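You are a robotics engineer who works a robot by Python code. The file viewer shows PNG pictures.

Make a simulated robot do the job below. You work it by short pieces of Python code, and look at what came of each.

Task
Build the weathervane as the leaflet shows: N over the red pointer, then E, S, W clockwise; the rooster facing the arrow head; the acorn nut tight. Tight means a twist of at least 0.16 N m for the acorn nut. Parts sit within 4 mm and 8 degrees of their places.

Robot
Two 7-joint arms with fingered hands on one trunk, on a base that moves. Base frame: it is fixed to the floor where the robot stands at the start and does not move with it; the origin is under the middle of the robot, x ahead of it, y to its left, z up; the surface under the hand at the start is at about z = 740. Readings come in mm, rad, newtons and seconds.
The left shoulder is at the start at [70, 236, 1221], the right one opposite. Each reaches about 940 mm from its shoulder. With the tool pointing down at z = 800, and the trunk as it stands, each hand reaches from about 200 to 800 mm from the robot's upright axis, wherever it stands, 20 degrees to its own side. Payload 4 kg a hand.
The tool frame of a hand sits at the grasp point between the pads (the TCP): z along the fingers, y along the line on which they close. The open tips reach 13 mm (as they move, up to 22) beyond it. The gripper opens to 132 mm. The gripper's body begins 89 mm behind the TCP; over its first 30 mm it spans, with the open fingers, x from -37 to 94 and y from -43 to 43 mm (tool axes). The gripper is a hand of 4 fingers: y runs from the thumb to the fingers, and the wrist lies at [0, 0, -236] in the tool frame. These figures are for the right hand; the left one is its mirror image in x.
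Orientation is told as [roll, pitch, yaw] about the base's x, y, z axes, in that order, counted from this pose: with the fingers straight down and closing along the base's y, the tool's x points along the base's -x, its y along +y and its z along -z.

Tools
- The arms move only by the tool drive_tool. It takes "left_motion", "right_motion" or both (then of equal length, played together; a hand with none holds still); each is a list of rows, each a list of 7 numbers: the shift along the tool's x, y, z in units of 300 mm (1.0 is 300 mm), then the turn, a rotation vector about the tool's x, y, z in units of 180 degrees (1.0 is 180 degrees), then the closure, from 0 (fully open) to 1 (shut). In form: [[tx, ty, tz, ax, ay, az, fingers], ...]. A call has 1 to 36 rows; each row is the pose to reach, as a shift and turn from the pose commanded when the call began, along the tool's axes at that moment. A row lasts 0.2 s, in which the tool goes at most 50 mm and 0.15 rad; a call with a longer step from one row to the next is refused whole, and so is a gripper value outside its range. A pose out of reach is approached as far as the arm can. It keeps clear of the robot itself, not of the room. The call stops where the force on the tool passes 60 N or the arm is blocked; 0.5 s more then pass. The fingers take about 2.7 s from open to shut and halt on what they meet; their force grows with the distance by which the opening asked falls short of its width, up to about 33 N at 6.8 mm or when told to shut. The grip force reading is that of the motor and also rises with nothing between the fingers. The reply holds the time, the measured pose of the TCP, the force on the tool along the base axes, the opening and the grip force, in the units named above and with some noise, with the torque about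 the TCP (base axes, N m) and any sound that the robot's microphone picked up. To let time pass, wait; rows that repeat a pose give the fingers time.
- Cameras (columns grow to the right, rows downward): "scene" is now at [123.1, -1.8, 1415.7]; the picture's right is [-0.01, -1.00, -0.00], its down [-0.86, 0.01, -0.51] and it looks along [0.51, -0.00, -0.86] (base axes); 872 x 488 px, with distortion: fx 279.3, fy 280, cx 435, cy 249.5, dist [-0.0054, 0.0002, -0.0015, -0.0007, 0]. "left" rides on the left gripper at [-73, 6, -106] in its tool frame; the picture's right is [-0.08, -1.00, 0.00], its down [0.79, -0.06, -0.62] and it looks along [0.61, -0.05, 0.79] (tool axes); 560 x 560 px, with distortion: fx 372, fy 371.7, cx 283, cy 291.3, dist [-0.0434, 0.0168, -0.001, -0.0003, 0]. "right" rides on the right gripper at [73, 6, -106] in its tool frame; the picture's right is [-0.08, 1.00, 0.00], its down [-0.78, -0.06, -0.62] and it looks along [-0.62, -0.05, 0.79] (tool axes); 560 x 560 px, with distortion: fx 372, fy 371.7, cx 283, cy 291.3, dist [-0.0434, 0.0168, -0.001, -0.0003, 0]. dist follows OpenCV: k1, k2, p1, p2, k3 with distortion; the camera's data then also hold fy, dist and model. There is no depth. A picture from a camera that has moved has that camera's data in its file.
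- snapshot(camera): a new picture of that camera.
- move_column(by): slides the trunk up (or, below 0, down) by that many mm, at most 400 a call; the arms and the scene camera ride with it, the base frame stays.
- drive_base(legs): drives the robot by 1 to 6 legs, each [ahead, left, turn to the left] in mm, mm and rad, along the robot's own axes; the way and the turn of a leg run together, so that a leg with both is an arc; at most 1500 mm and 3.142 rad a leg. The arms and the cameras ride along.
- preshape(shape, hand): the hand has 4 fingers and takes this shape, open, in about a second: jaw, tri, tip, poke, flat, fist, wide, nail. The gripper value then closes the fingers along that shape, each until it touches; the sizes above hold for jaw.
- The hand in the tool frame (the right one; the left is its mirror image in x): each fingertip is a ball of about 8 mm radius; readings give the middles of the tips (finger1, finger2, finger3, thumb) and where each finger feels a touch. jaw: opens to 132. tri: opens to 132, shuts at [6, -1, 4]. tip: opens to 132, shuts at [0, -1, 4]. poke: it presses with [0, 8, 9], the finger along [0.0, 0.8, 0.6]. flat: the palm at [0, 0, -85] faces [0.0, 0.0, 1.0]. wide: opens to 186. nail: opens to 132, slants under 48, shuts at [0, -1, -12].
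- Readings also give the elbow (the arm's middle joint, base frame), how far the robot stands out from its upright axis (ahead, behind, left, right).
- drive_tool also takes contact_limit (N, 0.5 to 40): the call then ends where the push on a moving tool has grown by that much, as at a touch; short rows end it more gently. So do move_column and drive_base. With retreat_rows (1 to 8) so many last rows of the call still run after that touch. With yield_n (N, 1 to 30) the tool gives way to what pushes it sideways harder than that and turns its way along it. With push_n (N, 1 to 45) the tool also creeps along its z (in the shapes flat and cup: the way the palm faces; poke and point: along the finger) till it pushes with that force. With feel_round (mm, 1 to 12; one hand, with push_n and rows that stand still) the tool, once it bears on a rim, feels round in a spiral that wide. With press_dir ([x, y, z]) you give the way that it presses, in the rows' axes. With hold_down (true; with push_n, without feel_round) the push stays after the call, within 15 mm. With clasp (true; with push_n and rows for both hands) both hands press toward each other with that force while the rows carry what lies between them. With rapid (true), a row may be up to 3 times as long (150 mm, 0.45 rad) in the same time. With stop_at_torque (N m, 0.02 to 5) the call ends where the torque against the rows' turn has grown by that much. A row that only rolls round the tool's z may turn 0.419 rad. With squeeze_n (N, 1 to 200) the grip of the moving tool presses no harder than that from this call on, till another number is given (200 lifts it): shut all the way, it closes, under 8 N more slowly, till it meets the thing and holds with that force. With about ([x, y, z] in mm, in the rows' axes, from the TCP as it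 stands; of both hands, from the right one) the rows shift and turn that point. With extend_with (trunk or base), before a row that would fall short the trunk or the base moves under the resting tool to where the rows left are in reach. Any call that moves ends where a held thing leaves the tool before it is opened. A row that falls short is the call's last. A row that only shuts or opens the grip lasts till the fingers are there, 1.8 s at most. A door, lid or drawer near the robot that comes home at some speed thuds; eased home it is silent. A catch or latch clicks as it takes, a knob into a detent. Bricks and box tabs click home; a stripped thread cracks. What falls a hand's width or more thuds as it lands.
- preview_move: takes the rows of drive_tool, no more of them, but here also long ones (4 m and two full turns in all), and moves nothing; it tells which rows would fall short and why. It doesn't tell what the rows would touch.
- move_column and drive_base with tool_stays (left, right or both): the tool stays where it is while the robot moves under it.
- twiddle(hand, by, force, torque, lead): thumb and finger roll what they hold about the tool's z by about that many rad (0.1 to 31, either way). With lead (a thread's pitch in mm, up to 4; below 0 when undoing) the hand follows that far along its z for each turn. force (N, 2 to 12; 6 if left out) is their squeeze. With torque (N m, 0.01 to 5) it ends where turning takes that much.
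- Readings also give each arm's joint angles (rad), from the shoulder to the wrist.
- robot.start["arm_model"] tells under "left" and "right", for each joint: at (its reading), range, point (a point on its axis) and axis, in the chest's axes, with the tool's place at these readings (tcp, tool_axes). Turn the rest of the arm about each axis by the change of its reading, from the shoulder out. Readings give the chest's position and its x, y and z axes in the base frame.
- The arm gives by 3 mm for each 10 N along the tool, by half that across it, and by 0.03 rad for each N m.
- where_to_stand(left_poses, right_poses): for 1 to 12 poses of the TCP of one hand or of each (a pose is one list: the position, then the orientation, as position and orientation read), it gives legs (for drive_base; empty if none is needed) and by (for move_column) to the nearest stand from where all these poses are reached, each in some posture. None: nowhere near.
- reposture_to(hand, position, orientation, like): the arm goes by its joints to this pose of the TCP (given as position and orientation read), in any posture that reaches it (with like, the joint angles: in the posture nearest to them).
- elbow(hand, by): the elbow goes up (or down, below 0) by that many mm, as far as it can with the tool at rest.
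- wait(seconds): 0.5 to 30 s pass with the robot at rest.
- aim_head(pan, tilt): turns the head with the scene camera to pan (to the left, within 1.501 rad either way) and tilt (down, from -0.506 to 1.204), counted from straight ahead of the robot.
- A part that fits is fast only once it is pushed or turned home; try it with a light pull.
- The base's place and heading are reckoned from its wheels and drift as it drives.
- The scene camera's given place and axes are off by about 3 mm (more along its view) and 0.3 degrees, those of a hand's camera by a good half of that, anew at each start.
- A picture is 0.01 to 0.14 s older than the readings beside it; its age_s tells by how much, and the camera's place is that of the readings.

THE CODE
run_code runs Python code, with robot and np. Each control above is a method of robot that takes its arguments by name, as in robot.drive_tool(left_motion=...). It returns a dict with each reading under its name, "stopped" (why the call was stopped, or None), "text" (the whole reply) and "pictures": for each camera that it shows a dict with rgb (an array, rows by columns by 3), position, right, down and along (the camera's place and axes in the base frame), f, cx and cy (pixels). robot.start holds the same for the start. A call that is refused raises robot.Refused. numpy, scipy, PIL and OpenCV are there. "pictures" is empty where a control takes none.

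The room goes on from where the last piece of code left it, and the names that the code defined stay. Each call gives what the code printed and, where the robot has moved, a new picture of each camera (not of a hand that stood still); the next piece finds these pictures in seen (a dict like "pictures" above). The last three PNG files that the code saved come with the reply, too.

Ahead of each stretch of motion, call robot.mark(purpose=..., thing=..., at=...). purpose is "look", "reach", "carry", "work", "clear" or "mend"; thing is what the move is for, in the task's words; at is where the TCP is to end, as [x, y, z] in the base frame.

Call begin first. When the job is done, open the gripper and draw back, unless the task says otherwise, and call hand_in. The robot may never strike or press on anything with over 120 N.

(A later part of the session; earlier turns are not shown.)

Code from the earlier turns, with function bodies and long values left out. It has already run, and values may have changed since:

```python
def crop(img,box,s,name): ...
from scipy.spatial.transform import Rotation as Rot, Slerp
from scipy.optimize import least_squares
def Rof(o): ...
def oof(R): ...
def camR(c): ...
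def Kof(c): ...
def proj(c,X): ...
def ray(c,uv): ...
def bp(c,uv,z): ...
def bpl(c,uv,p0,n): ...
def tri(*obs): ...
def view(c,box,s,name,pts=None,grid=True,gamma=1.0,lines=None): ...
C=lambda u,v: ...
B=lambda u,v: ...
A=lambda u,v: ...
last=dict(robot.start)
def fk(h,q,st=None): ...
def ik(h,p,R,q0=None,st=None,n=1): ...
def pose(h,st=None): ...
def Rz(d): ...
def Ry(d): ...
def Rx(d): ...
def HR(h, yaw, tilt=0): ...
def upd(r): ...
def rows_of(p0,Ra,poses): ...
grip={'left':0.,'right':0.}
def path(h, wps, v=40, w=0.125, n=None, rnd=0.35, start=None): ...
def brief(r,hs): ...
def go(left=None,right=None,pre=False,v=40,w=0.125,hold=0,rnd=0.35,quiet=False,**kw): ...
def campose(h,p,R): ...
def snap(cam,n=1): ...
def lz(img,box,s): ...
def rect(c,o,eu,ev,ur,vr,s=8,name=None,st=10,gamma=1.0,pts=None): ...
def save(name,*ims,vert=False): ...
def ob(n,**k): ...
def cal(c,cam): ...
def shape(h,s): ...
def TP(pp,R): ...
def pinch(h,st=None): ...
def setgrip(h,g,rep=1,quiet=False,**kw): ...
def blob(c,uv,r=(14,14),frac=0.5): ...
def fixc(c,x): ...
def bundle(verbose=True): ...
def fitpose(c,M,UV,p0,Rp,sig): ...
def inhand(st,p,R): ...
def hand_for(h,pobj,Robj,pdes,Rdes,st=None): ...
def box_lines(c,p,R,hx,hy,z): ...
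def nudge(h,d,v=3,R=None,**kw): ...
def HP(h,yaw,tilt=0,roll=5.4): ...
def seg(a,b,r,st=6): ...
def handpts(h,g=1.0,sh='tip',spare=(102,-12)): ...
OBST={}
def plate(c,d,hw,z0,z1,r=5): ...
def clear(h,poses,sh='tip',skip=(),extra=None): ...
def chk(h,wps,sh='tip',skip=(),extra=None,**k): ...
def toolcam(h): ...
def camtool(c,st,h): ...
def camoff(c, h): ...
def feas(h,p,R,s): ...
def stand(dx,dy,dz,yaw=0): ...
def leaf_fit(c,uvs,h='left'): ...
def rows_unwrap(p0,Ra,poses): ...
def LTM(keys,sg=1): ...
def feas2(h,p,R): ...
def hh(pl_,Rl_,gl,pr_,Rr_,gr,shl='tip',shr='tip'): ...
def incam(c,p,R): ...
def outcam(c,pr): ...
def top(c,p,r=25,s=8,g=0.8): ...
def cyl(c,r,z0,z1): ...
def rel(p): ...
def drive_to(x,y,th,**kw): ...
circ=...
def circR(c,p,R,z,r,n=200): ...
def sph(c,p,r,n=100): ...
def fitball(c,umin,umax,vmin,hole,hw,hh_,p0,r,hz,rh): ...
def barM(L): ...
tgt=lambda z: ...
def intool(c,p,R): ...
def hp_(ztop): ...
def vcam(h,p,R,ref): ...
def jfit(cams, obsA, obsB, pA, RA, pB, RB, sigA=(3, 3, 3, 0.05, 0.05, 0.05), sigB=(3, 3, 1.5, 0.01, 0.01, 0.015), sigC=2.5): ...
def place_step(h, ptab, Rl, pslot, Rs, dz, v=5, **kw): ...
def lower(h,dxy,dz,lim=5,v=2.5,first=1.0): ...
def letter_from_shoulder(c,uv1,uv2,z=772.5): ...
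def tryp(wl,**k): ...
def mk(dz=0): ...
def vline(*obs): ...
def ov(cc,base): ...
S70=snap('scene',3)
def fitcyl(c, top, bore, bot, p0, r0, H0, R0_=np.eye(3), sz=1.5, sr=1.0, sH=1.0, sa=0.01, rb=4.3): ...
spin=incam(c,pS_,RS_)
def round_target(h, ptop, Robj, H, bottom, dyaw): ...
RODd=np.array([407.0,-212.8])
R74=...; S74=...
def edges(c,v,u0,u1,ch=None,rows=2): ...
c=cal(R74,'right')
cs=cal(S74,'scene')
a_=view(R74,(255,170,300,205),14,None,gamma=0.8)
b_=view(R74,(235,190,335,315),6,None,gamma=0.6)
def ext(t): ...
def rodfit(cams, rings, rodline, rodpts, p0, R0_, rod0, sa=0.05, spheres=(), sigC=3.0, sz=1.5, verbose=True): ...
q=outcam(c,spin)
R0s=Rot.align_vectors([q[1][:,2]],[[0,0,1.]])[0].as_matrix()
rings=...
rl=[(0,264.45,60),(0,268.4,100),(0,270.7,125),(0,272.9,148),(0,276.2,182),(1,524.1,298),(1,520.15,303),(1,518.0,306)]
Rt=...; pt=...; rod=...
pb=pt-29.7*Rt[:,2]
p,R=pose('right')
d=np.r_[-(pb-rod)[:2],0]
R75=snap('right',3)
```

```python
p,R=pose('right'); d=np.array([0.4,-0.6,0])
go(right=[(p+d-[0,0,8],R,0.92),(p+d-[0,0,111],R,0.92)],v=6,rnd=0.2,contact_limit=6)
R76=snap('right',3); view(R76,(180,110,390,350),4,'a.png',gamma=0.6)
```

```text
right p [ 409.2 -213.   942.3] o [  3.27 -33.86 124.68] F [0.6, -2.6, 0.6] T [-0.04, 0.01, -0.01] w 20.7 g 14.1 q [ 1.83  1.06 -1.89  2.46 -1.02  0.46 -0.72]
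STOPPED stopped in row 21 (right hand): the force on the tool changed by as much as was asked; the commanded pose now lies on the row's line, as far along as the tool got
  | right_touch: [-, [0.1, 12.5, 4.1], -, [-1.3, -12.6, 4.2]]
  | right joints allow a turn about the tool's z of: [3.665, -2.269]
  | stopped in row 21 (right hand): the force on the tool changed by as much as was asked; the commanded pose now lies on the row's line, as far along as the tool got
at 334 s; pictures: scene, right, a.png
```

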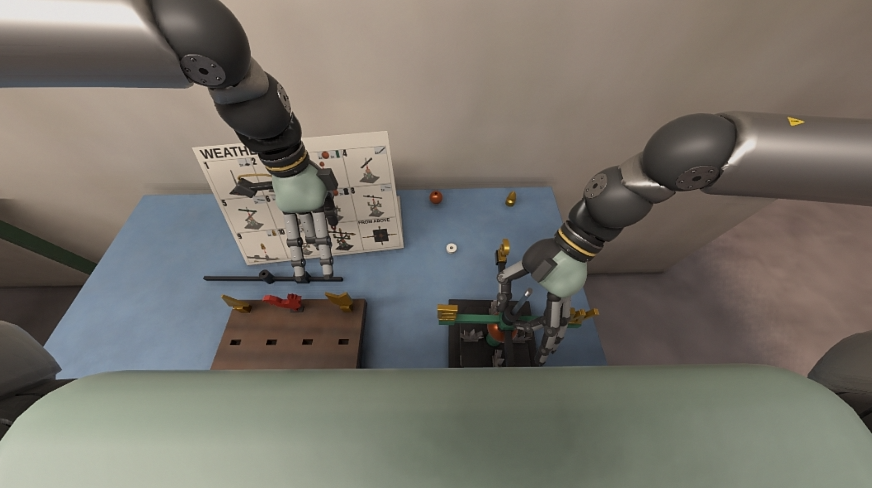

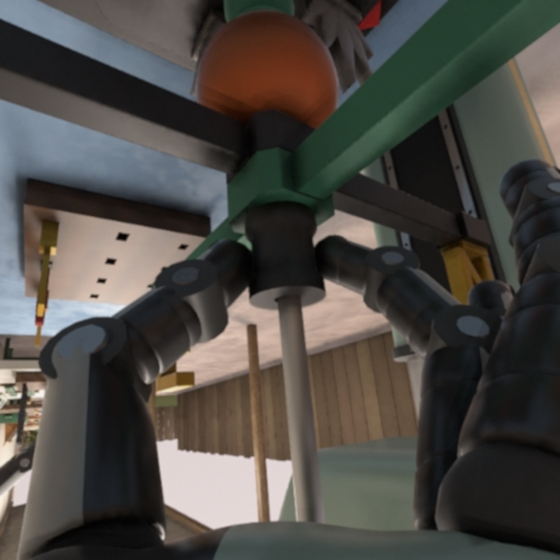

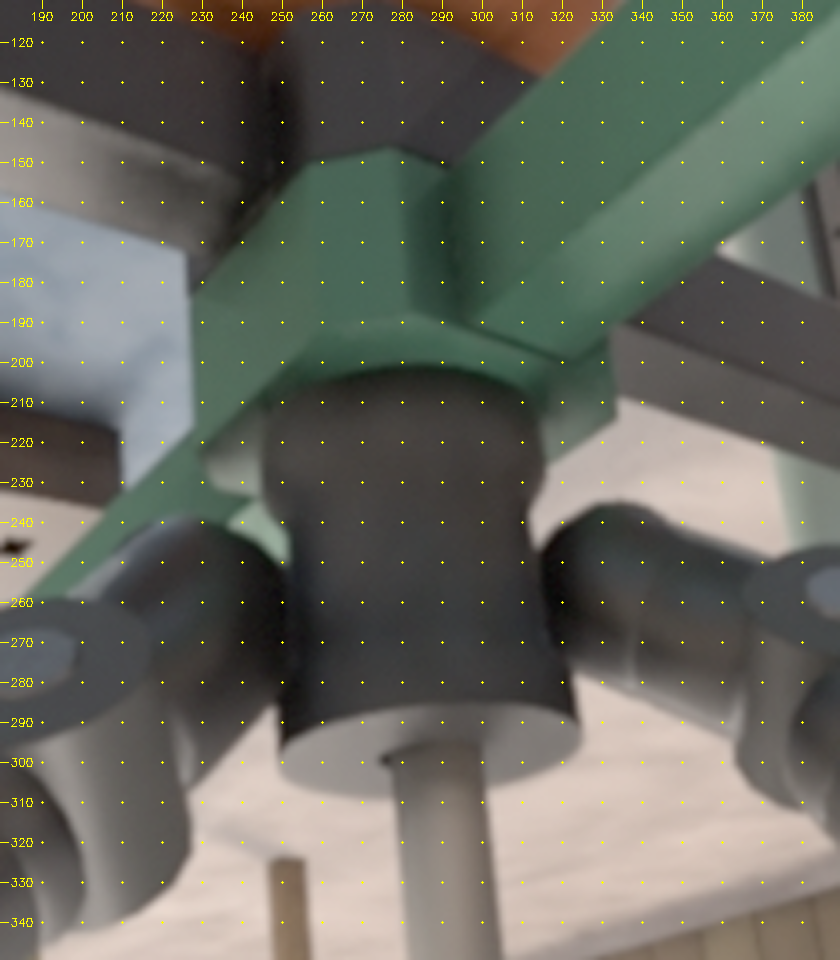

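```python
cs0=cal(S70,'scene')
print('wall foot',bp(cs0,(600,273),0),bp(cs0,(655,272),0),'table edge',bp(cs0,(440,189),740),bp(cs0,(540,187.5),740))
OBST['spacerP']=np.array([[408.2,-212.3,z,13] for z in(930,940)])
RB=HP('right',68,35); bb=np.array([829,-87.5,759.]); back=-Rz(68)[:,0]
p,R=pose('right')
wr=[(p+[2,-3,58],R,0.72),(p+[70,-45,95],HP('right',118,35),0.66),(np.array([680,-210,940.]),HP('right',85,35),0.58),(TP(bb+back*30+[0,0,52],RB),RB,0.53)]
g0=grip['right'];grip['right']=0.72
chk('right',wr+[(TP(bb,RB),RB,0.56)],'tip',skip=('sball','spacerP')); r=go(right=wr+[(TP(bb,RB),RB,0.56)],pre=True); grip['right']=g0
H_=handpts('right',0.53); X=TP(bb,RB)+H_[:,:3]@RB.T; print('max x',(X[:,0]+H_[:,3]).max())
```

```text
wall foot [  932.38 -1007.41     0.  ] [  933.84 -1318.58     0.  ] table edge [ 882.67 -102.3   740.  ] [ 884.82 -422.69  740.  ]
clear {'table': (2, 65), 'rod': (12, 6), 'barG': (15, 0), 'Sp': (8, 36), 'Wp': (12, 0)}
18 rows: every row is in reach
right fingertips at the last pose, as now bent (base frame): [[747.0, -76.0, 752.0], [811.0, -77.0, 760.0], [761.0, -41.0, 779.0], [845.0, -90.0, 759.0]]
max x 892.6284341163985
at 334 s; pictures: scene
```

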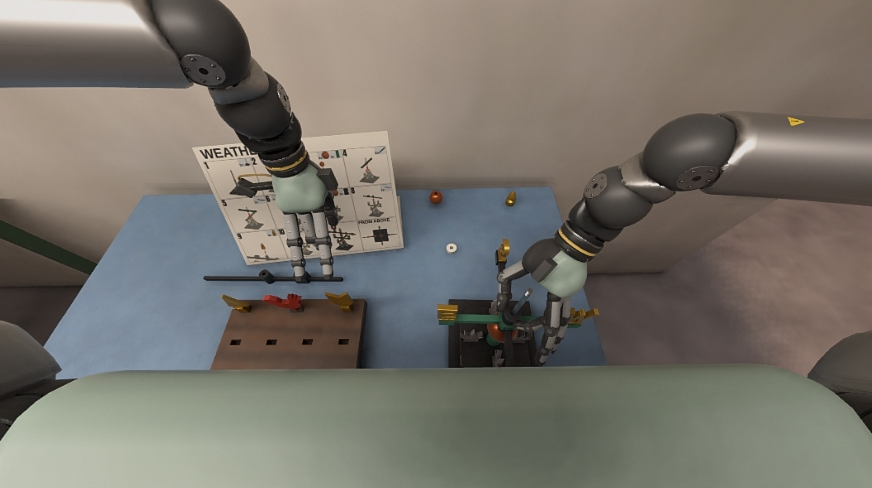

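```python
robot.mark(purpose='clear',thing='black spacer',at=[480,-258,1040])
setgrip('right',0.72,1,quiet=True)
p,R=pose('right')
wr=[(p+[2,-3,58],R,0.72),(p+[70,-45,98],HP('right',118,35),0.66),(np.array([690,-205,975.]),HP('right',85,35),0.58),(TP(bb+back*30+[0,0,52],RB),RB,0.53)]
chk('right',wr,'tip',skip=('spacerP',))
robot.mark(purpose='reach',thing='small ball',at=[float(v) for v in wr[-1][0]])
go(right=wr,v=40,w=0.125)
R77=snap('right',3); c=cal(R77,'right')
view(R77,(210,110,350,250),6,'b.png',gamma=0.7,lines=[sph(c,bb,20),circ(c,bb+[0,0,18.8],4.4)])
```

```text
clear {'rod': (12, 7), 'barG': (13, 0), 'Sp': (23, 34), 'Wp': (14, 0)}
right p [ 817.3 -116.1  815.9] o [  5.33 -35.12  68.47] F [-0.1, 0.9, -0.7] T [0.01, -0.01, -0.01] w 60.5 g 0.0 q [ 1.45  0.42 -1.83  1.15 -0.7   0.35 -0.37]
  | right joints allow a turn about the tool's z of: [4.014, -3.142]
at 340 s; pictures: scene, right, b.png
```

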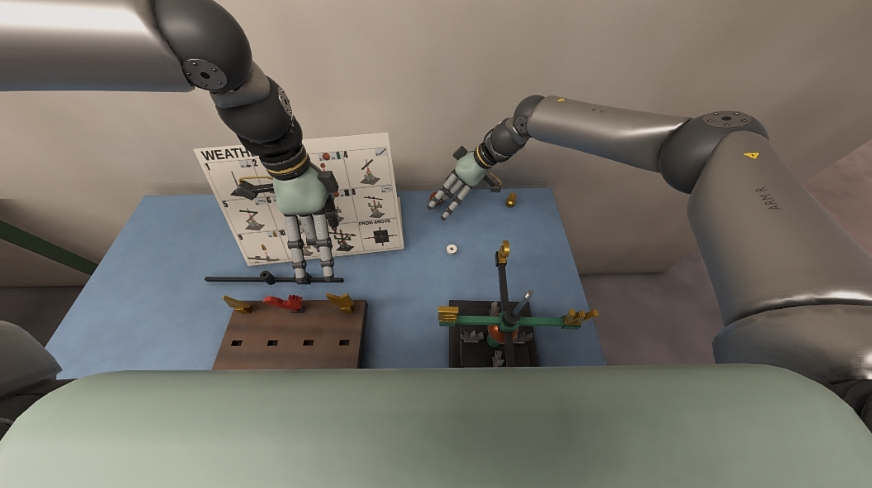

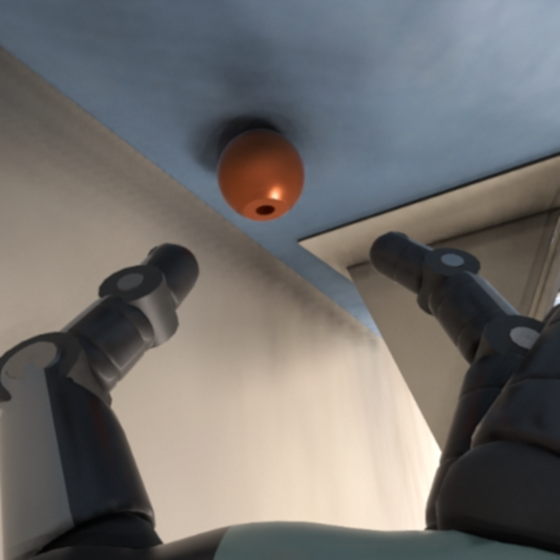

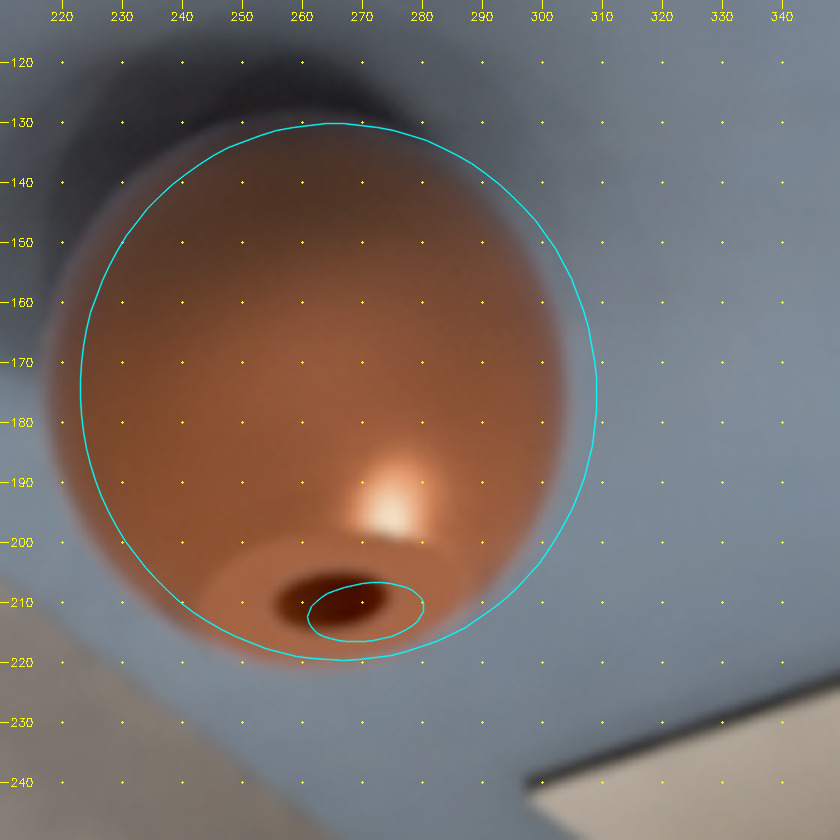

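```python
off=camoff(R77,'right'); print(off)
def fb(x):
    p_,r_,h_=x[:3],x[3],x[4]; s=ext(sph(c,p_,r_,300)); t=ext(circ(c,p_+[0,0,h_],4.4,200)); f_=ext(circ(c,p_+[0,0,h_],np.sqrt(r_**2-h_**2),200))
    return np.r_[(np.array([s['u0'],s['u1'],s['v0'],t['uc'],t['vc'],f_['u0'],f_['v0'],f_['v1']])-[217.3,304.3,128,264.8,209.8,242.5,198.5,221])/[.4,.4,.7,.3,.3,1.5,.7,.7],(p_[2]-h_-740)/1.0,(r_-20)/0.5]
s=least_squares(fb,np.r_[bb,20,17.5]); print(s.x,s.fun); bc,rb_,hb_=s.x[:3],s.x[3],s.x[4]
```

```text
[-0.22 -0.94 -0.82]
[831.41 -87.92 758.29  20.44  18.  ] [-1.21  0.49  1.64  0.39 -0.2   0.76 -0.15 -1.17  0.29  0.87]
at 340 s; pictures: none, as the robot has not moved
```

```python
bp_=bc+off+[0,0,0.3]
robot.mark(purpose='reach',thing='small ball',at=[float(v) for v in TP(bp_,RB)])
go(right=[(TP(bp_+back*9+[0,0,18],RB),RB,0.55),(TP(bp_,RB),RB,0.58)],v=18)
R78=snap('right',3); c=cal(R78,'right'); pc=pinch('right')-camoff(R78,'right'); print(pc,last['right_fingertips'])
p,R=pose('right'); print(p-camoff(R78,'right')+np.array(last['right_fingertips'])@R.T)
view(R78,(160,180,400,340),4,'b.png',gamma=0.7,lines=[sph(c,bc,rb_),circ(c,bc+[0,0,hb_],4.4)],pts=proj(c,pc))
```

```text
right p [830.9 -91.  761.1] o [  5.56 -35.12  67.9 ] F [0.0, -0.3, 0.1] T [0.02, 0.0, 0.01] w 55.3 g 0.1 q [ 1.35  0.27 -1.87  0.92 -0.64  0.4  -0.41]
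  | right joints allow a turn about the tool's z of: [5.236, -3.142]
[831.53 -87.35 757.63] [[23.5, 100.1, -11.4], [0.3, 36.1, 5.0], [-23.2, 99.0, -8.2], [-0.4, -36.9, 2.6]]
[[727.58 -81.37 764.42]
 [797.15 -75.15 759.35]
 [743.4  -44.52 788.6 ]
 [865.91 -99.56 755.92]]
at 342 s; pictures: scene, right, b.png
```

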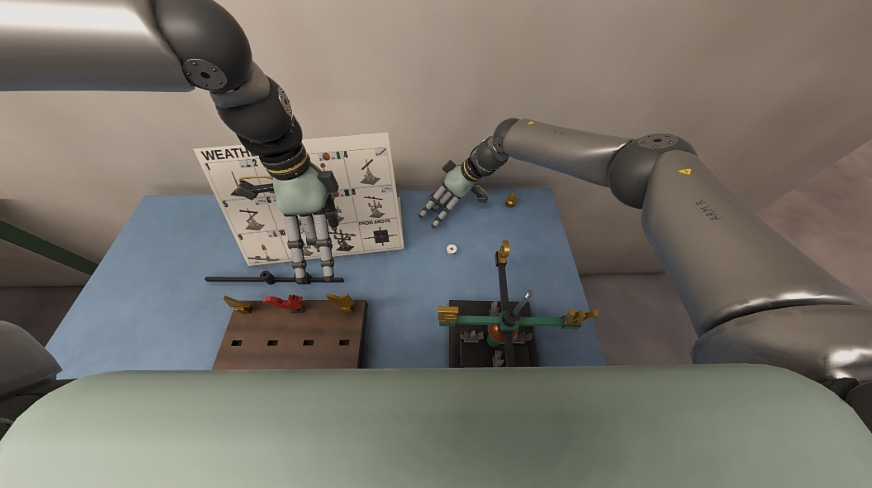

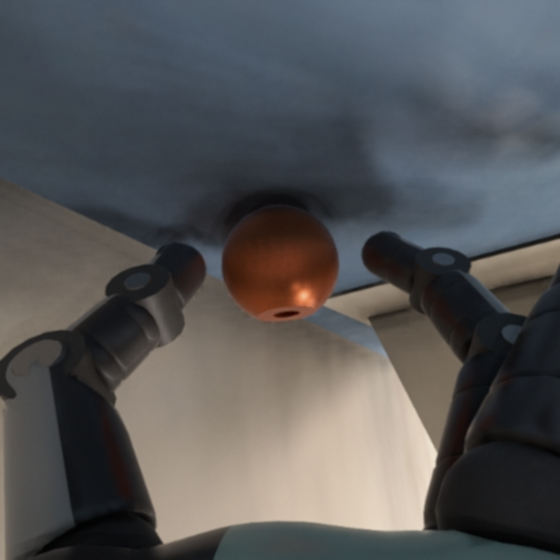

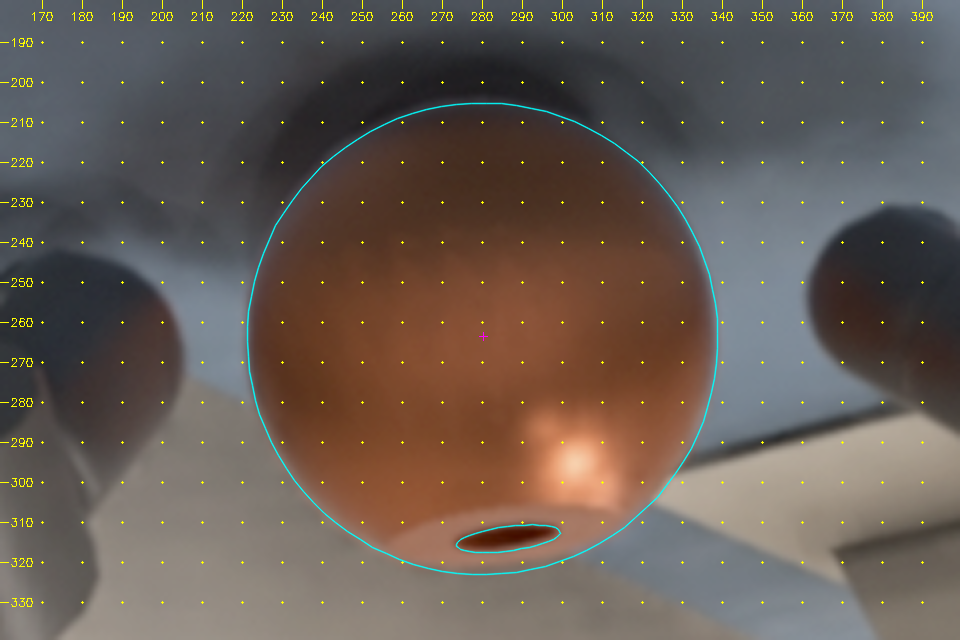

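```python
r=upd(robot.drive_tool(right_motion=[[0,-0.5/300,0,0,0,0,0.80]]*4,squeeze_n=14)); grip['right']=0.8; brief(r,['right']); print(last['right_fingertips'])
R79=snap('right',3); c=cal(R79,'right'); pc=pinch('right')-camoff(R79,'right'); print(pc)
view(R79,(190,190,370,335),5,'b.png',gamma=0.7,lines=[sph(c,bc,rb_),circ(c,bc+[0,0,hb_],4.4)],pts=proj(c,pc))
```

```text
right p [831.4 -91.1 759.2] o [  5.56 -35.12  67.9 ] F [-0.3, -1.1, -0.4] T [0.01, 0.0, 0.01] w 36.8 g 13.8 q [ 1.35  0.27 -1.87  0.91 -0.64  0.4  -0.41]
  | right_touch: [-, [1.6, 19.1, 2.7], -, [-0.4, -21.1, 2.9]]
  | right joints allow a turn about the tool's z of: [5.236, -3.142]
[[23.1, 83.2, 1.5], [0.6, 24.4, 4.3], [-22.6, 89.5, -0.6], [-0.7, -27.8, 3.5]]
[833.16 -89.72 757.25]
at 344 s; pictures: scene, right, b.png
```

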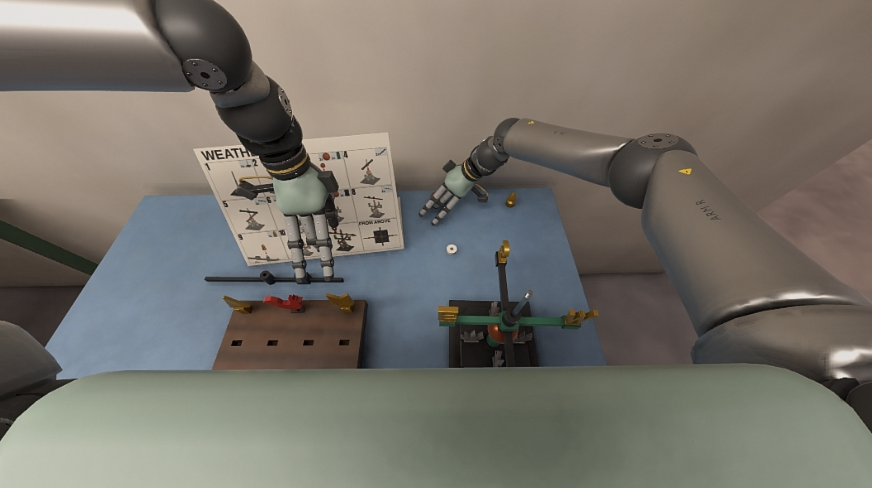

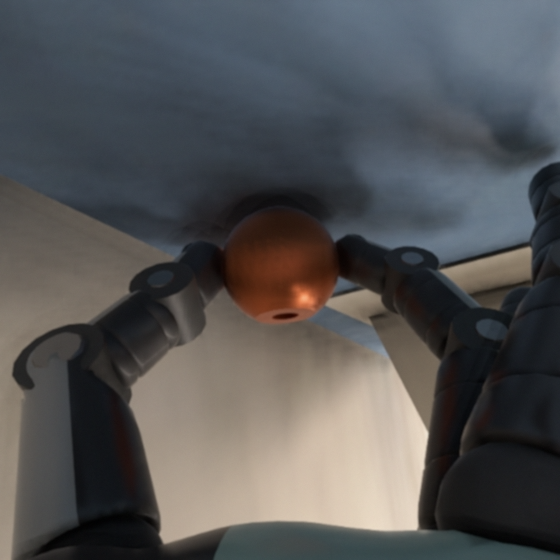

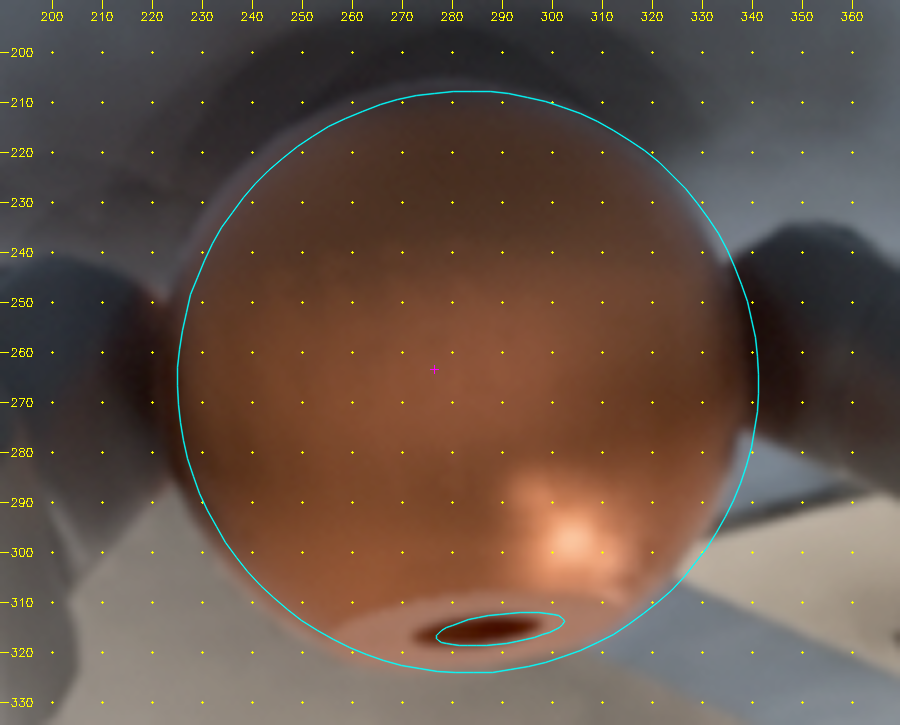

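```python
off=camoff(R79,'right')
bc2=bc+np.array([1.1,-0.4,0.2]); bin_=incam(c,bc2,np.eye(3))
pd,Rd=round_target('right',bc2+off+[0,0,18],np.eye(3),36,np.r_[406.3,-212.3,1050.7+14],57.3)
print(pd,np.degrees(oof(Rd)))
p,R=pose('right'); OBST.pop('sball',None)
wr=[(p+[-3,-4,45],R,0.8),(np.array([720,-160,960.]),HP('right',82,35),0.8),(np.array([520,-222,1092.]),HP('right',116,35),0.8),(pd+[25,-8,6],Rd,0.8),(pd,Rd,0.8)]
chk('right',wr+[(pd-[0,0,113],Rd,0.7)],'tip',skip=('spacerP',)); r=go(right=wr+[(pd-[0,0,113],Rd,0.8)],v=34,w=0.11,pre=True)
if 'every row' in r['text']:
    robot.mark(purpose='carry',thing='small ball',at=[float(v) for v in pd])
    go(right=wr,v=32,w=0.1)
    R80=snap('right',3); S80=snap('scene',4)
    view(R80,(205,120,355,335),5,'a.png',gamma=0.7)
    view(S80,(500,255,570,335),11,'b.png',gamma=0.7)
```

```text
[ 408.12 -215.2  1084.74] [  5.56 -35.12 125.2 ]
clear {'table': (3, 0), 'rod': (8, 63)}
23 rows: every row is in reach
right fingertips at the last pose, as now bent (base frame): [[353.0, -280.0, 965.0], [388.0, -227.0, 971.0], [328.0, -254.0, 994.0], [429.0, -195.0, 968.0]]
right p [ 408.  -214.3 1086.6] o [  5.84 -35.07 124.85] F [0.1, -0.6, -0.7] T [-0.04, -0.02, -0.02] w 36.1 g 13.9 q [ 2.04  1.08 -1.59  2.44 -1.13  0.91 -0.53]
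  | right_touch: [-, [-0.4, 20.5, 3.5], -, [-0.3, -19.5, 4.1]]
  | right joints allow a turn about the tool's z of: [3.491, -2.443]
at 349 s; pictures: scene, right, a.png, b.png
```

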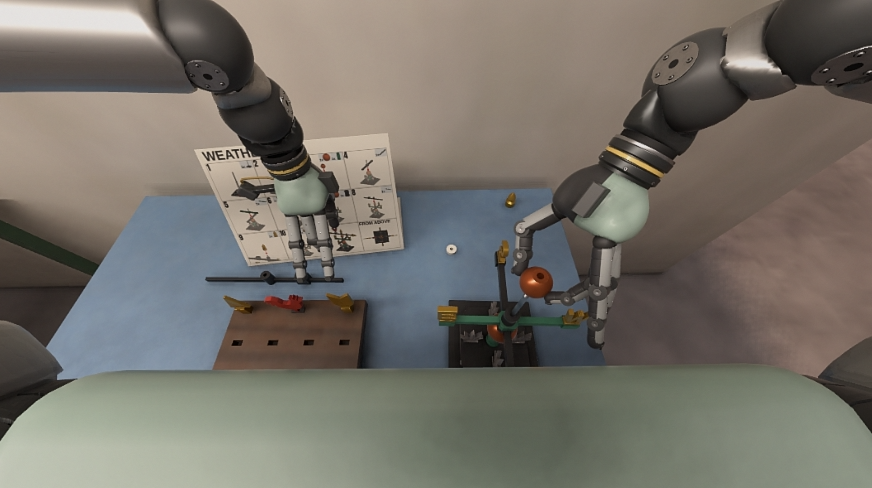

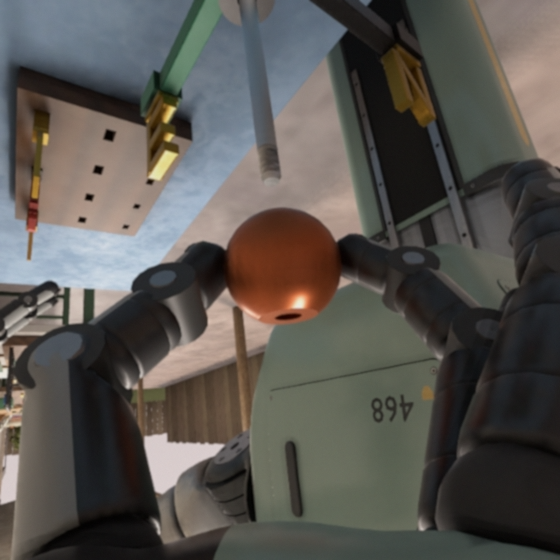

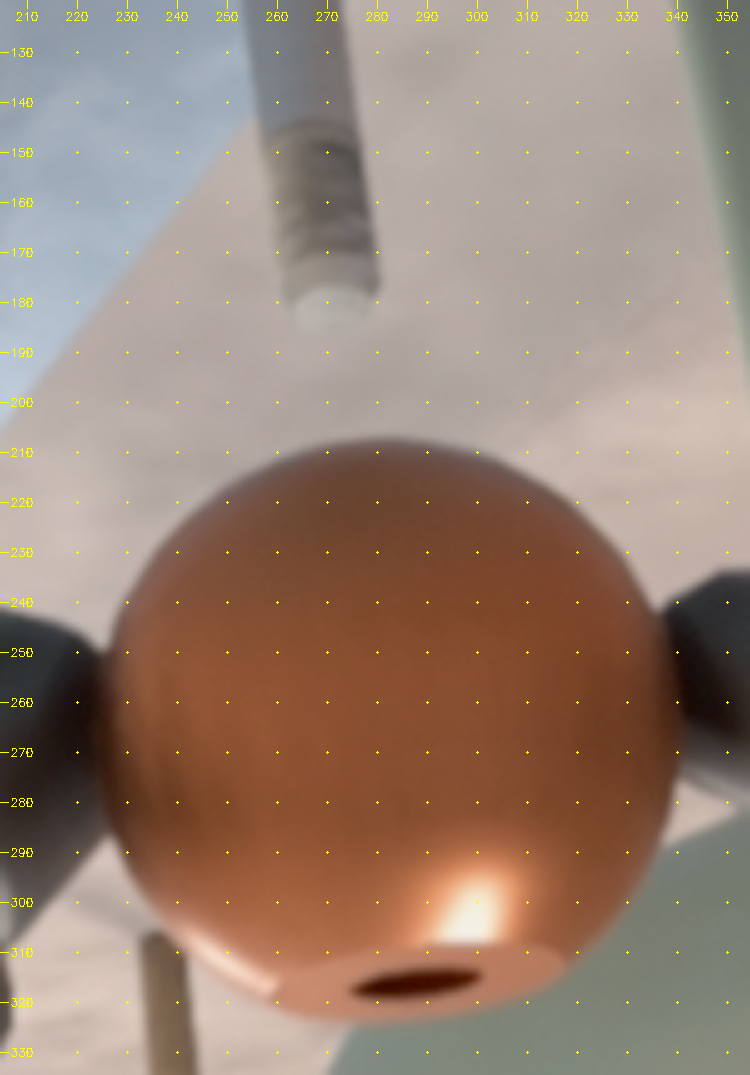

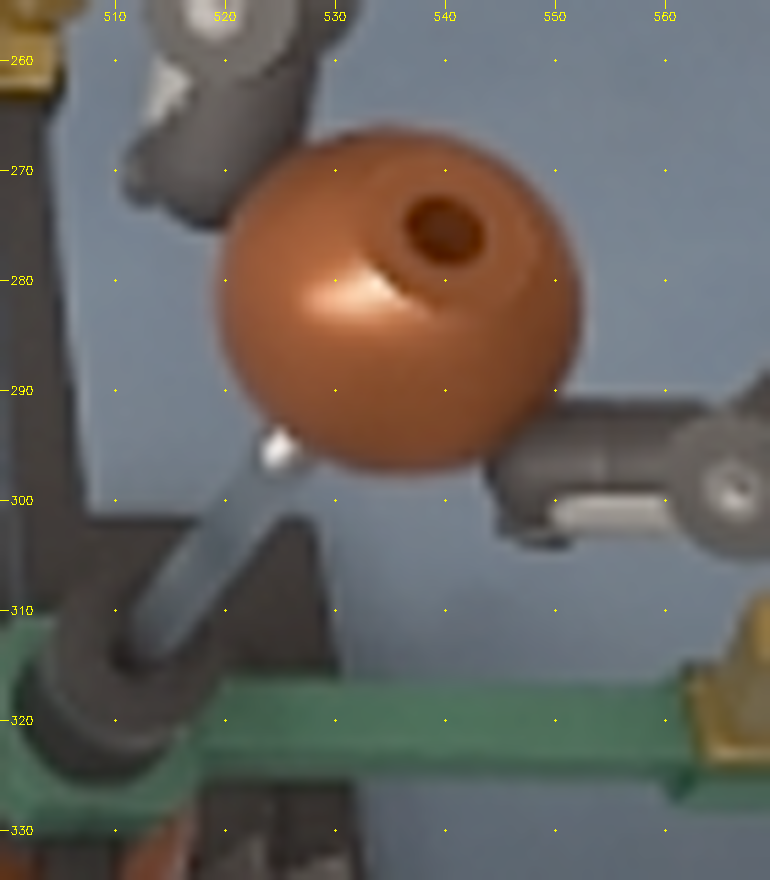

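```python
c=cal(R80,'right'); cs=cal(S80,'scene'); rl=[]
for v,u in((45,254),(80,258),(110,262),(135,265),(172,270)): e=edges(R80,v,u-17,u+17); print(v,e,e.mean(),np.ptp(e)); rl.append((0,e.mean(),v))
for v,u in((299,523),(304,519),(307,517)): e=edges(S80,v,u-8,u+8,rows=1); print(v,e,e.mean(),np.ptp(e)); rl.append((1,e.mean(),v))
q=outcam(c,bin_)
rings=[(0,18,4.4,dict(uc=287.8,vc=316.2)),(0,18,9.7,dict(v0=308.3,v1=324.3)),(1,18,4.4,dict(uc=540,vc=275.4))]
sphs=[(0,0,20.44,dict(u0=224,u1=341.3,v0=207.2)),(1,0,20.44,dict(u0=519,u1=552.5,v0=265.7,v1=297.7))]
pt,Rt,rod=rodfit([c,cs],rings,rl,[(0,0,(271.3,181.3))],q[0],np.eye(3),np.array([405.9,-212.2,1051.2]),spheres=sphs,sz=1.0)
pb=pt-18*Rt[:,2]; print('bottom - rodtop',pb-rod,camoff(R80,'right'))
```

```text
45 [244.24 261.73] 252.98178460225483 17.491749022663925
80 [248.31 267.2 ] 257.75806181678183 18.893832366385936
110 [251.88 271.38] 261.62822335751974 19.499265201567482
135 [254.89 274.97] 264.93201068015094 20.083370590579932
172 [260.67 280.23] 270.45175767769354 19.557917420143156
299 [519.72 526.99] 523.3546120953004 7.278353053008232
304 [516.01 522.85] 519.4311420185923 6.835015519400031
307 [513.82 520.79] 517.3046672590381 6.977487099716427
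res [0.1, 0.2, -0.1, -0.4, 0.0, -0.1, -0.3, 0.2, 0.3, -0.0, 0.3, 0.1, 0.2, -0.1, -0.1, 0.1, 0.2, -0.3, -0.2, 0.0, -0.1, 0.1, -0.0]
part [ 406.49 -211.93 1085.05] axis [ 2.1 -0.3] rod [ 407.74 -213.87 1051.54] shift [array([ 1.25,  0.59, -1.64])]
sd [0.71 0.91]
bottom - rodtop [-1.91  2.04 15.52] [-0.18 -1.18  0.47]
at 349 s; pictures: none, as the robot has not moved
```

```python
view(S80,(500,285,535,325),22,'b.png',gamma=0.6)
pt,Rt,rod=rodfit([c,cs],rings,rl,[(0,0,(271.3,181.3)),(1,0,(528.4,291.9)),(1,-128,(508.3,319.1))],q[0],np.eye(3),np.array([405.9,-212.2,1051.2]),spheres=sphs,sz=1.0)
pb=pt-18*Rt[:,2]; print('bottom - rodtop',pb-rod)
```

```text
res [0.0, 0.3, -0.1, -0.4, 0.1, -0.0, -0.4, 0.2, 0.3, 0.0, 0.3, 0.2, 0.3, -0.0, -0.1, 0.2, 0.2, -0.2, -0.2, -0.1, -0.2, 0.2, -0.0, 0.2, -0.2, -0.2, -0.1]
part [ 406.53 -211.97 1085.07] axis [ 2.1 -0.4] rod [ 406.95 -212.84 1050.7 ] shift [array([ 1.07,  0.55, -1.7 ])]
sd [0.26 0.33]
bottom - rodtop [-1.08  0.98 16.39]
at 349 s; pictures: b.png
```

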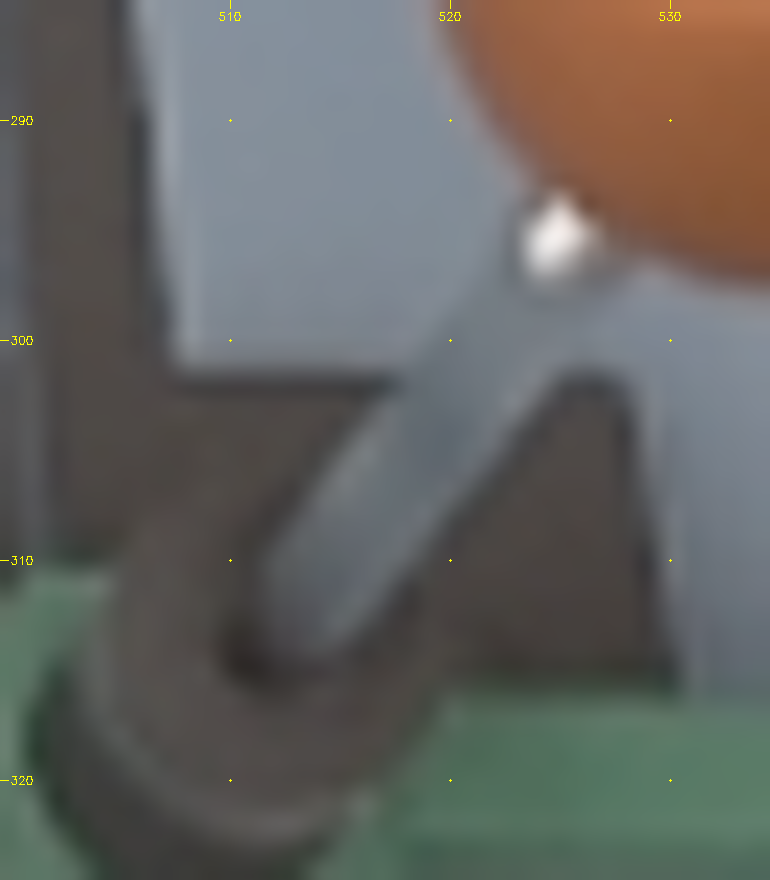

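```python
off=camoff(R80,'right')
p1,R1=round_target('right',pt+18*Rt[:,2]+off,Rt,36,rod+off+[0.2,-0.4,8],0)
print(p1-pose('right')[0])
robot.mark(purpose='carry',thing='small ball',at=[float(v) for v in p1-[0,0,106]])
go(right=[(p1,R1,0.8),(p1-[0,0,42],R1,0.8)],v=4.5,rnd=0.2,contact_limit=3.5)
R81=snap('right',3); view(R81,(205,120,355,345),4,'a.png',gamma=0.7)
```

```text
[ 0.58 -1.26 -8.31]
right p [ 408.8 -214.2 1035.6] o [  4.24 -33.63 125.82] F [-1.0, 0.4, 0.2] T [-0.02, -0.03, -0.01] w 35.8 g 14.3 q [ 1.98  1.08 -1.69  2.48 -1.11  0.75 -0.59]
  | right_touch: [-, [0.4, 20.1, 4.1], -, [-1.2, -20.0, 2.4]]
  | right joints allow a turn about the tool's z of: [3.491, -2.269]
at 352 s; pictures: scene, right, a.png
```

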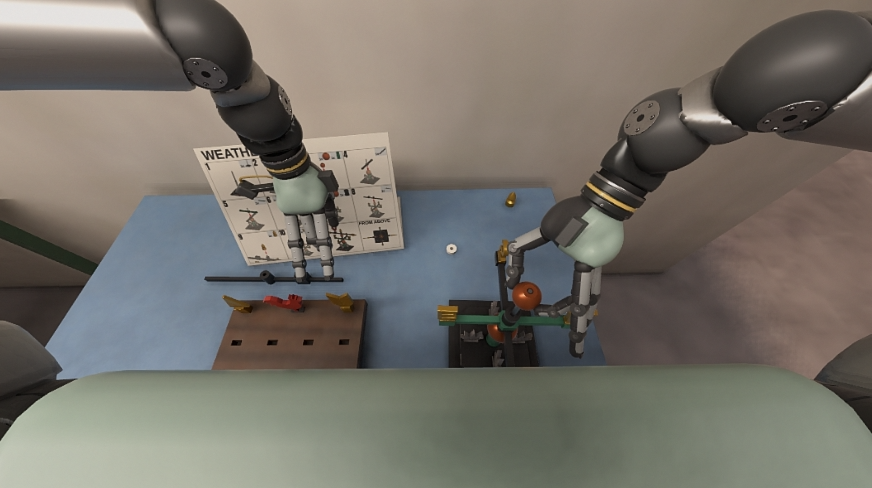

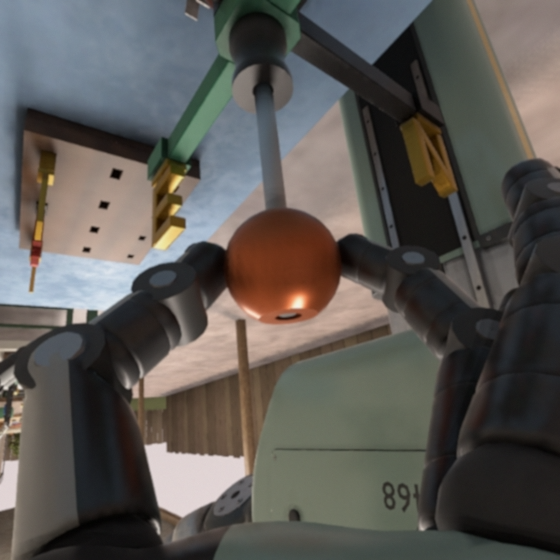

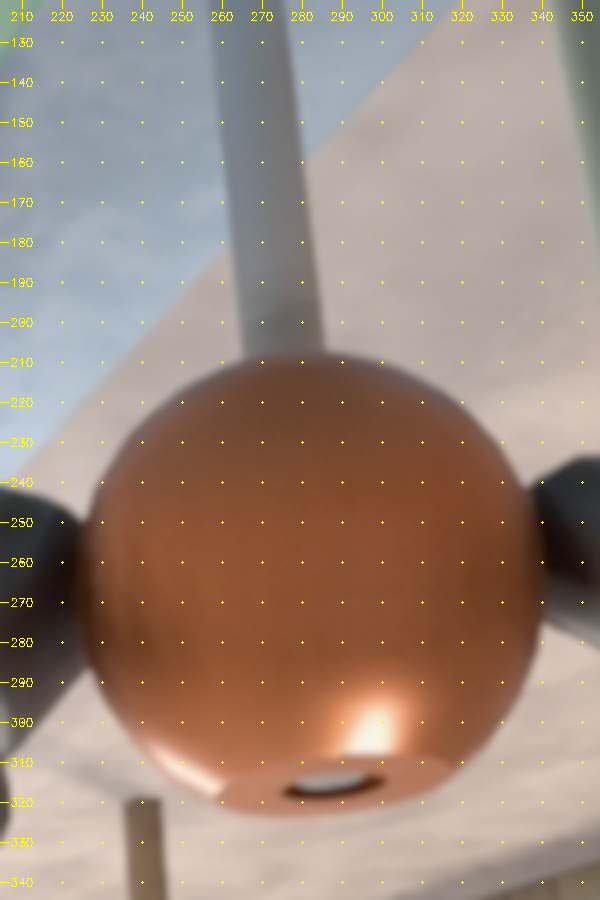

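```python
p,R=pose('right'); print(p,grip)
go(right=[(p+[-0.2,0,-69],R,0.8)],v=6,contact_limit=6)
R82=snap('right',3); view(R82,(180,90,390,350),4,'a.png',gamma=0.7)
```

```text
[ 408.8 -214.2 1035.6] {'left': 0.72, 'right': 0.8}
right p [ 409.2 -213.6  971.2] o [  3.72 -33.35 126.11] F [-0.5, 0.9, -1.1] T [0.03, 0.01, -0.02] w 36.0 g 13.3 q [ 1.83  1.07 -1.77  2.47 -1.09  0.54 -0.69]
STOPPED stopped in row 14 (right hand): the force on the tool changed by as much as was asked; the commanded pose now lies on the row's line, as far along as the tool got
  | right_touch: [-, [0.1, 19.9, 3.9], -, [-0.8, -19.0, 2.1]]
  | right joints allow a turn about the tool's z of: [3.665, -2.269]
  | stopped in row 14 (right hand): the force on the tool changed by as much as was asked; the commanded pose now lies on the row's line, as far along as the tool got
at 355 s; pictures: scene, right, a.png
```

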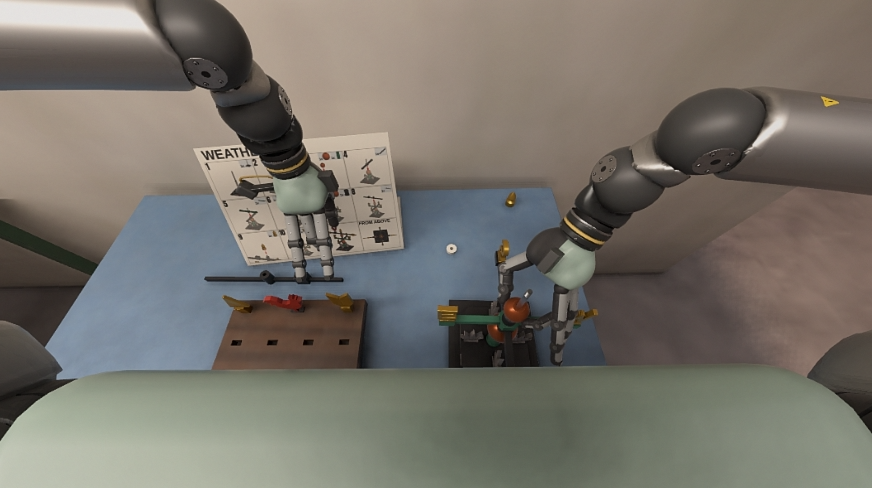

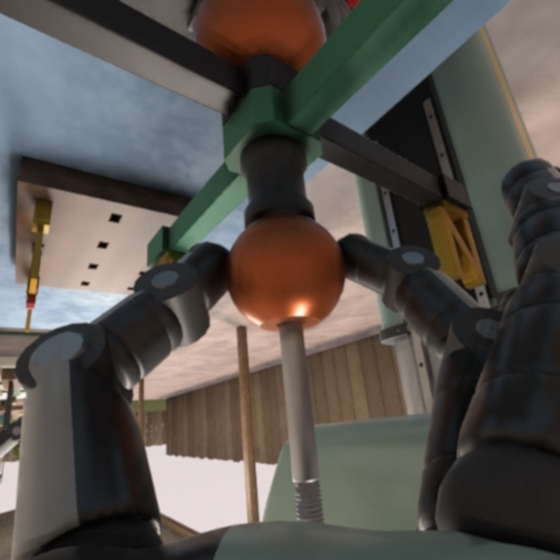

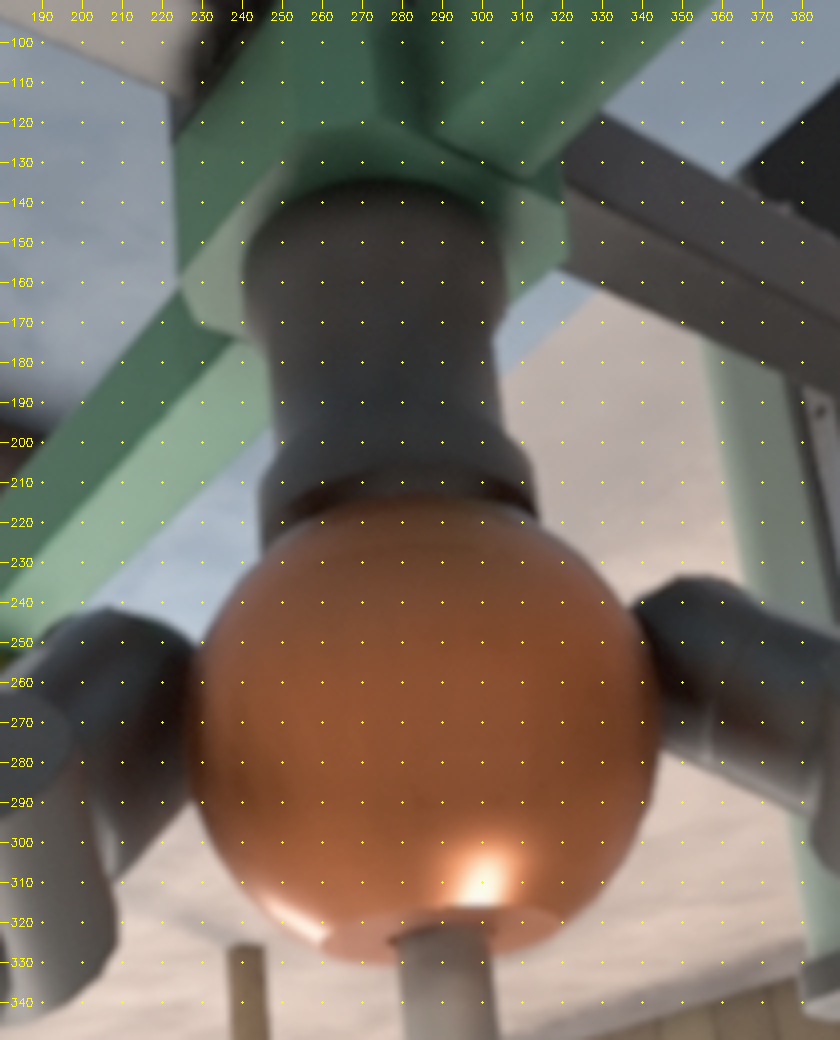

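```python
OBST['sballP']=np.array([[408.2,-212.3,970.4,20.5]])
robot.mark(purpose='clear',thing='small ball',at=[560,-400,1075])
setgrip('right',0.58,1,quiet=True)
robot.mark(purpose='reach',thing='white washer',at=[659,-128,800])
shape('left','nail')
p,R=pose('right')
wr=[(p+[8,-10,42],R,0.58),(np.array([490,-310,1055.]),HP('right',126,35),0.55),(np.array([560,-400,1075.]),HP('right',126,36),0.5)]
RWa=HP('left',90,0,0)
wl=[(np.array([585,-40,905.]),HP('left',90,2,2),0.4),(np.array([659,-128,800.]),RWa,0.68)]
chk('right',wr,'tip',skip=('sballP',)); chk('left',wl,'tip')
r=go(left=wl,right=wr,pre=True,v=36)
if 'fall short' not in r['text']:
    go(left=wl,right=wr,v=36)
    L70=snap('left',3); c=cal(L70,'left'); print(last['left_fingertips'])
    view(L70,(235,140,355,260),7,'a.png',lines=[circ(c,[659.5,-128.5,749.4],14)])
```

```text
[[-23.3, 99.4, -9.4], [0.8, 72.9, 6.0], [23.6, 101.6, -11.7], [-0.3, -72.1, 4.5]] 132.0
clear {'rod': (21, 0)}
clear {}
11 rows: every row is in reach
left fingertips at the last pose, as now bent (base frame): [[559.0, -106.0, 810.0], [586.0, -129.0, 794.0], [557.0, -152.0, 812.0], [731.0, -128.0, 795.0]]
right fingertips at the last pose, as now bent (base frame): [[497.0, -485.0, 1078.0], [530.0, -422.0, 1073.0], [475.0, -455.0, 1106.0], [588.0, -375.0, 1068.0]]
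left p [ 659.1 -128.7  798.9] o [ 0.  -0.4 89.9] F [0.1, 0.2, -0.6] T [0.0, -0.01, -0.01] w 46.7 g 5.9 q [ 1.7  -0.06 -2.11  1.4  -1.05  0.21 -0.1 ]
right p [ 559.9 -399.3 1075.6] o [  5.61 -36.04 125.65] F [0.3, 0.4, 0.0] T [-0.03, 0.03, 0.0] w 65.3 g 0.0 q [ 2.46  0.83 -2.56  1.68 -1.45  1.14 -1.73]
  | left joints allow a turn about the tool's z of: [3.142, -3.316]
  | right joints allow a turn about the tool's z of: [4.712, -1.222]
[[-23.7, 100.1, -9.4], [-0.6, 29.6, -11.3], [23.6, 101.6, -11.7], [-0.4, -33.9, -10.4]]
at 361 s; pictures: scene, right, left, a.png
```

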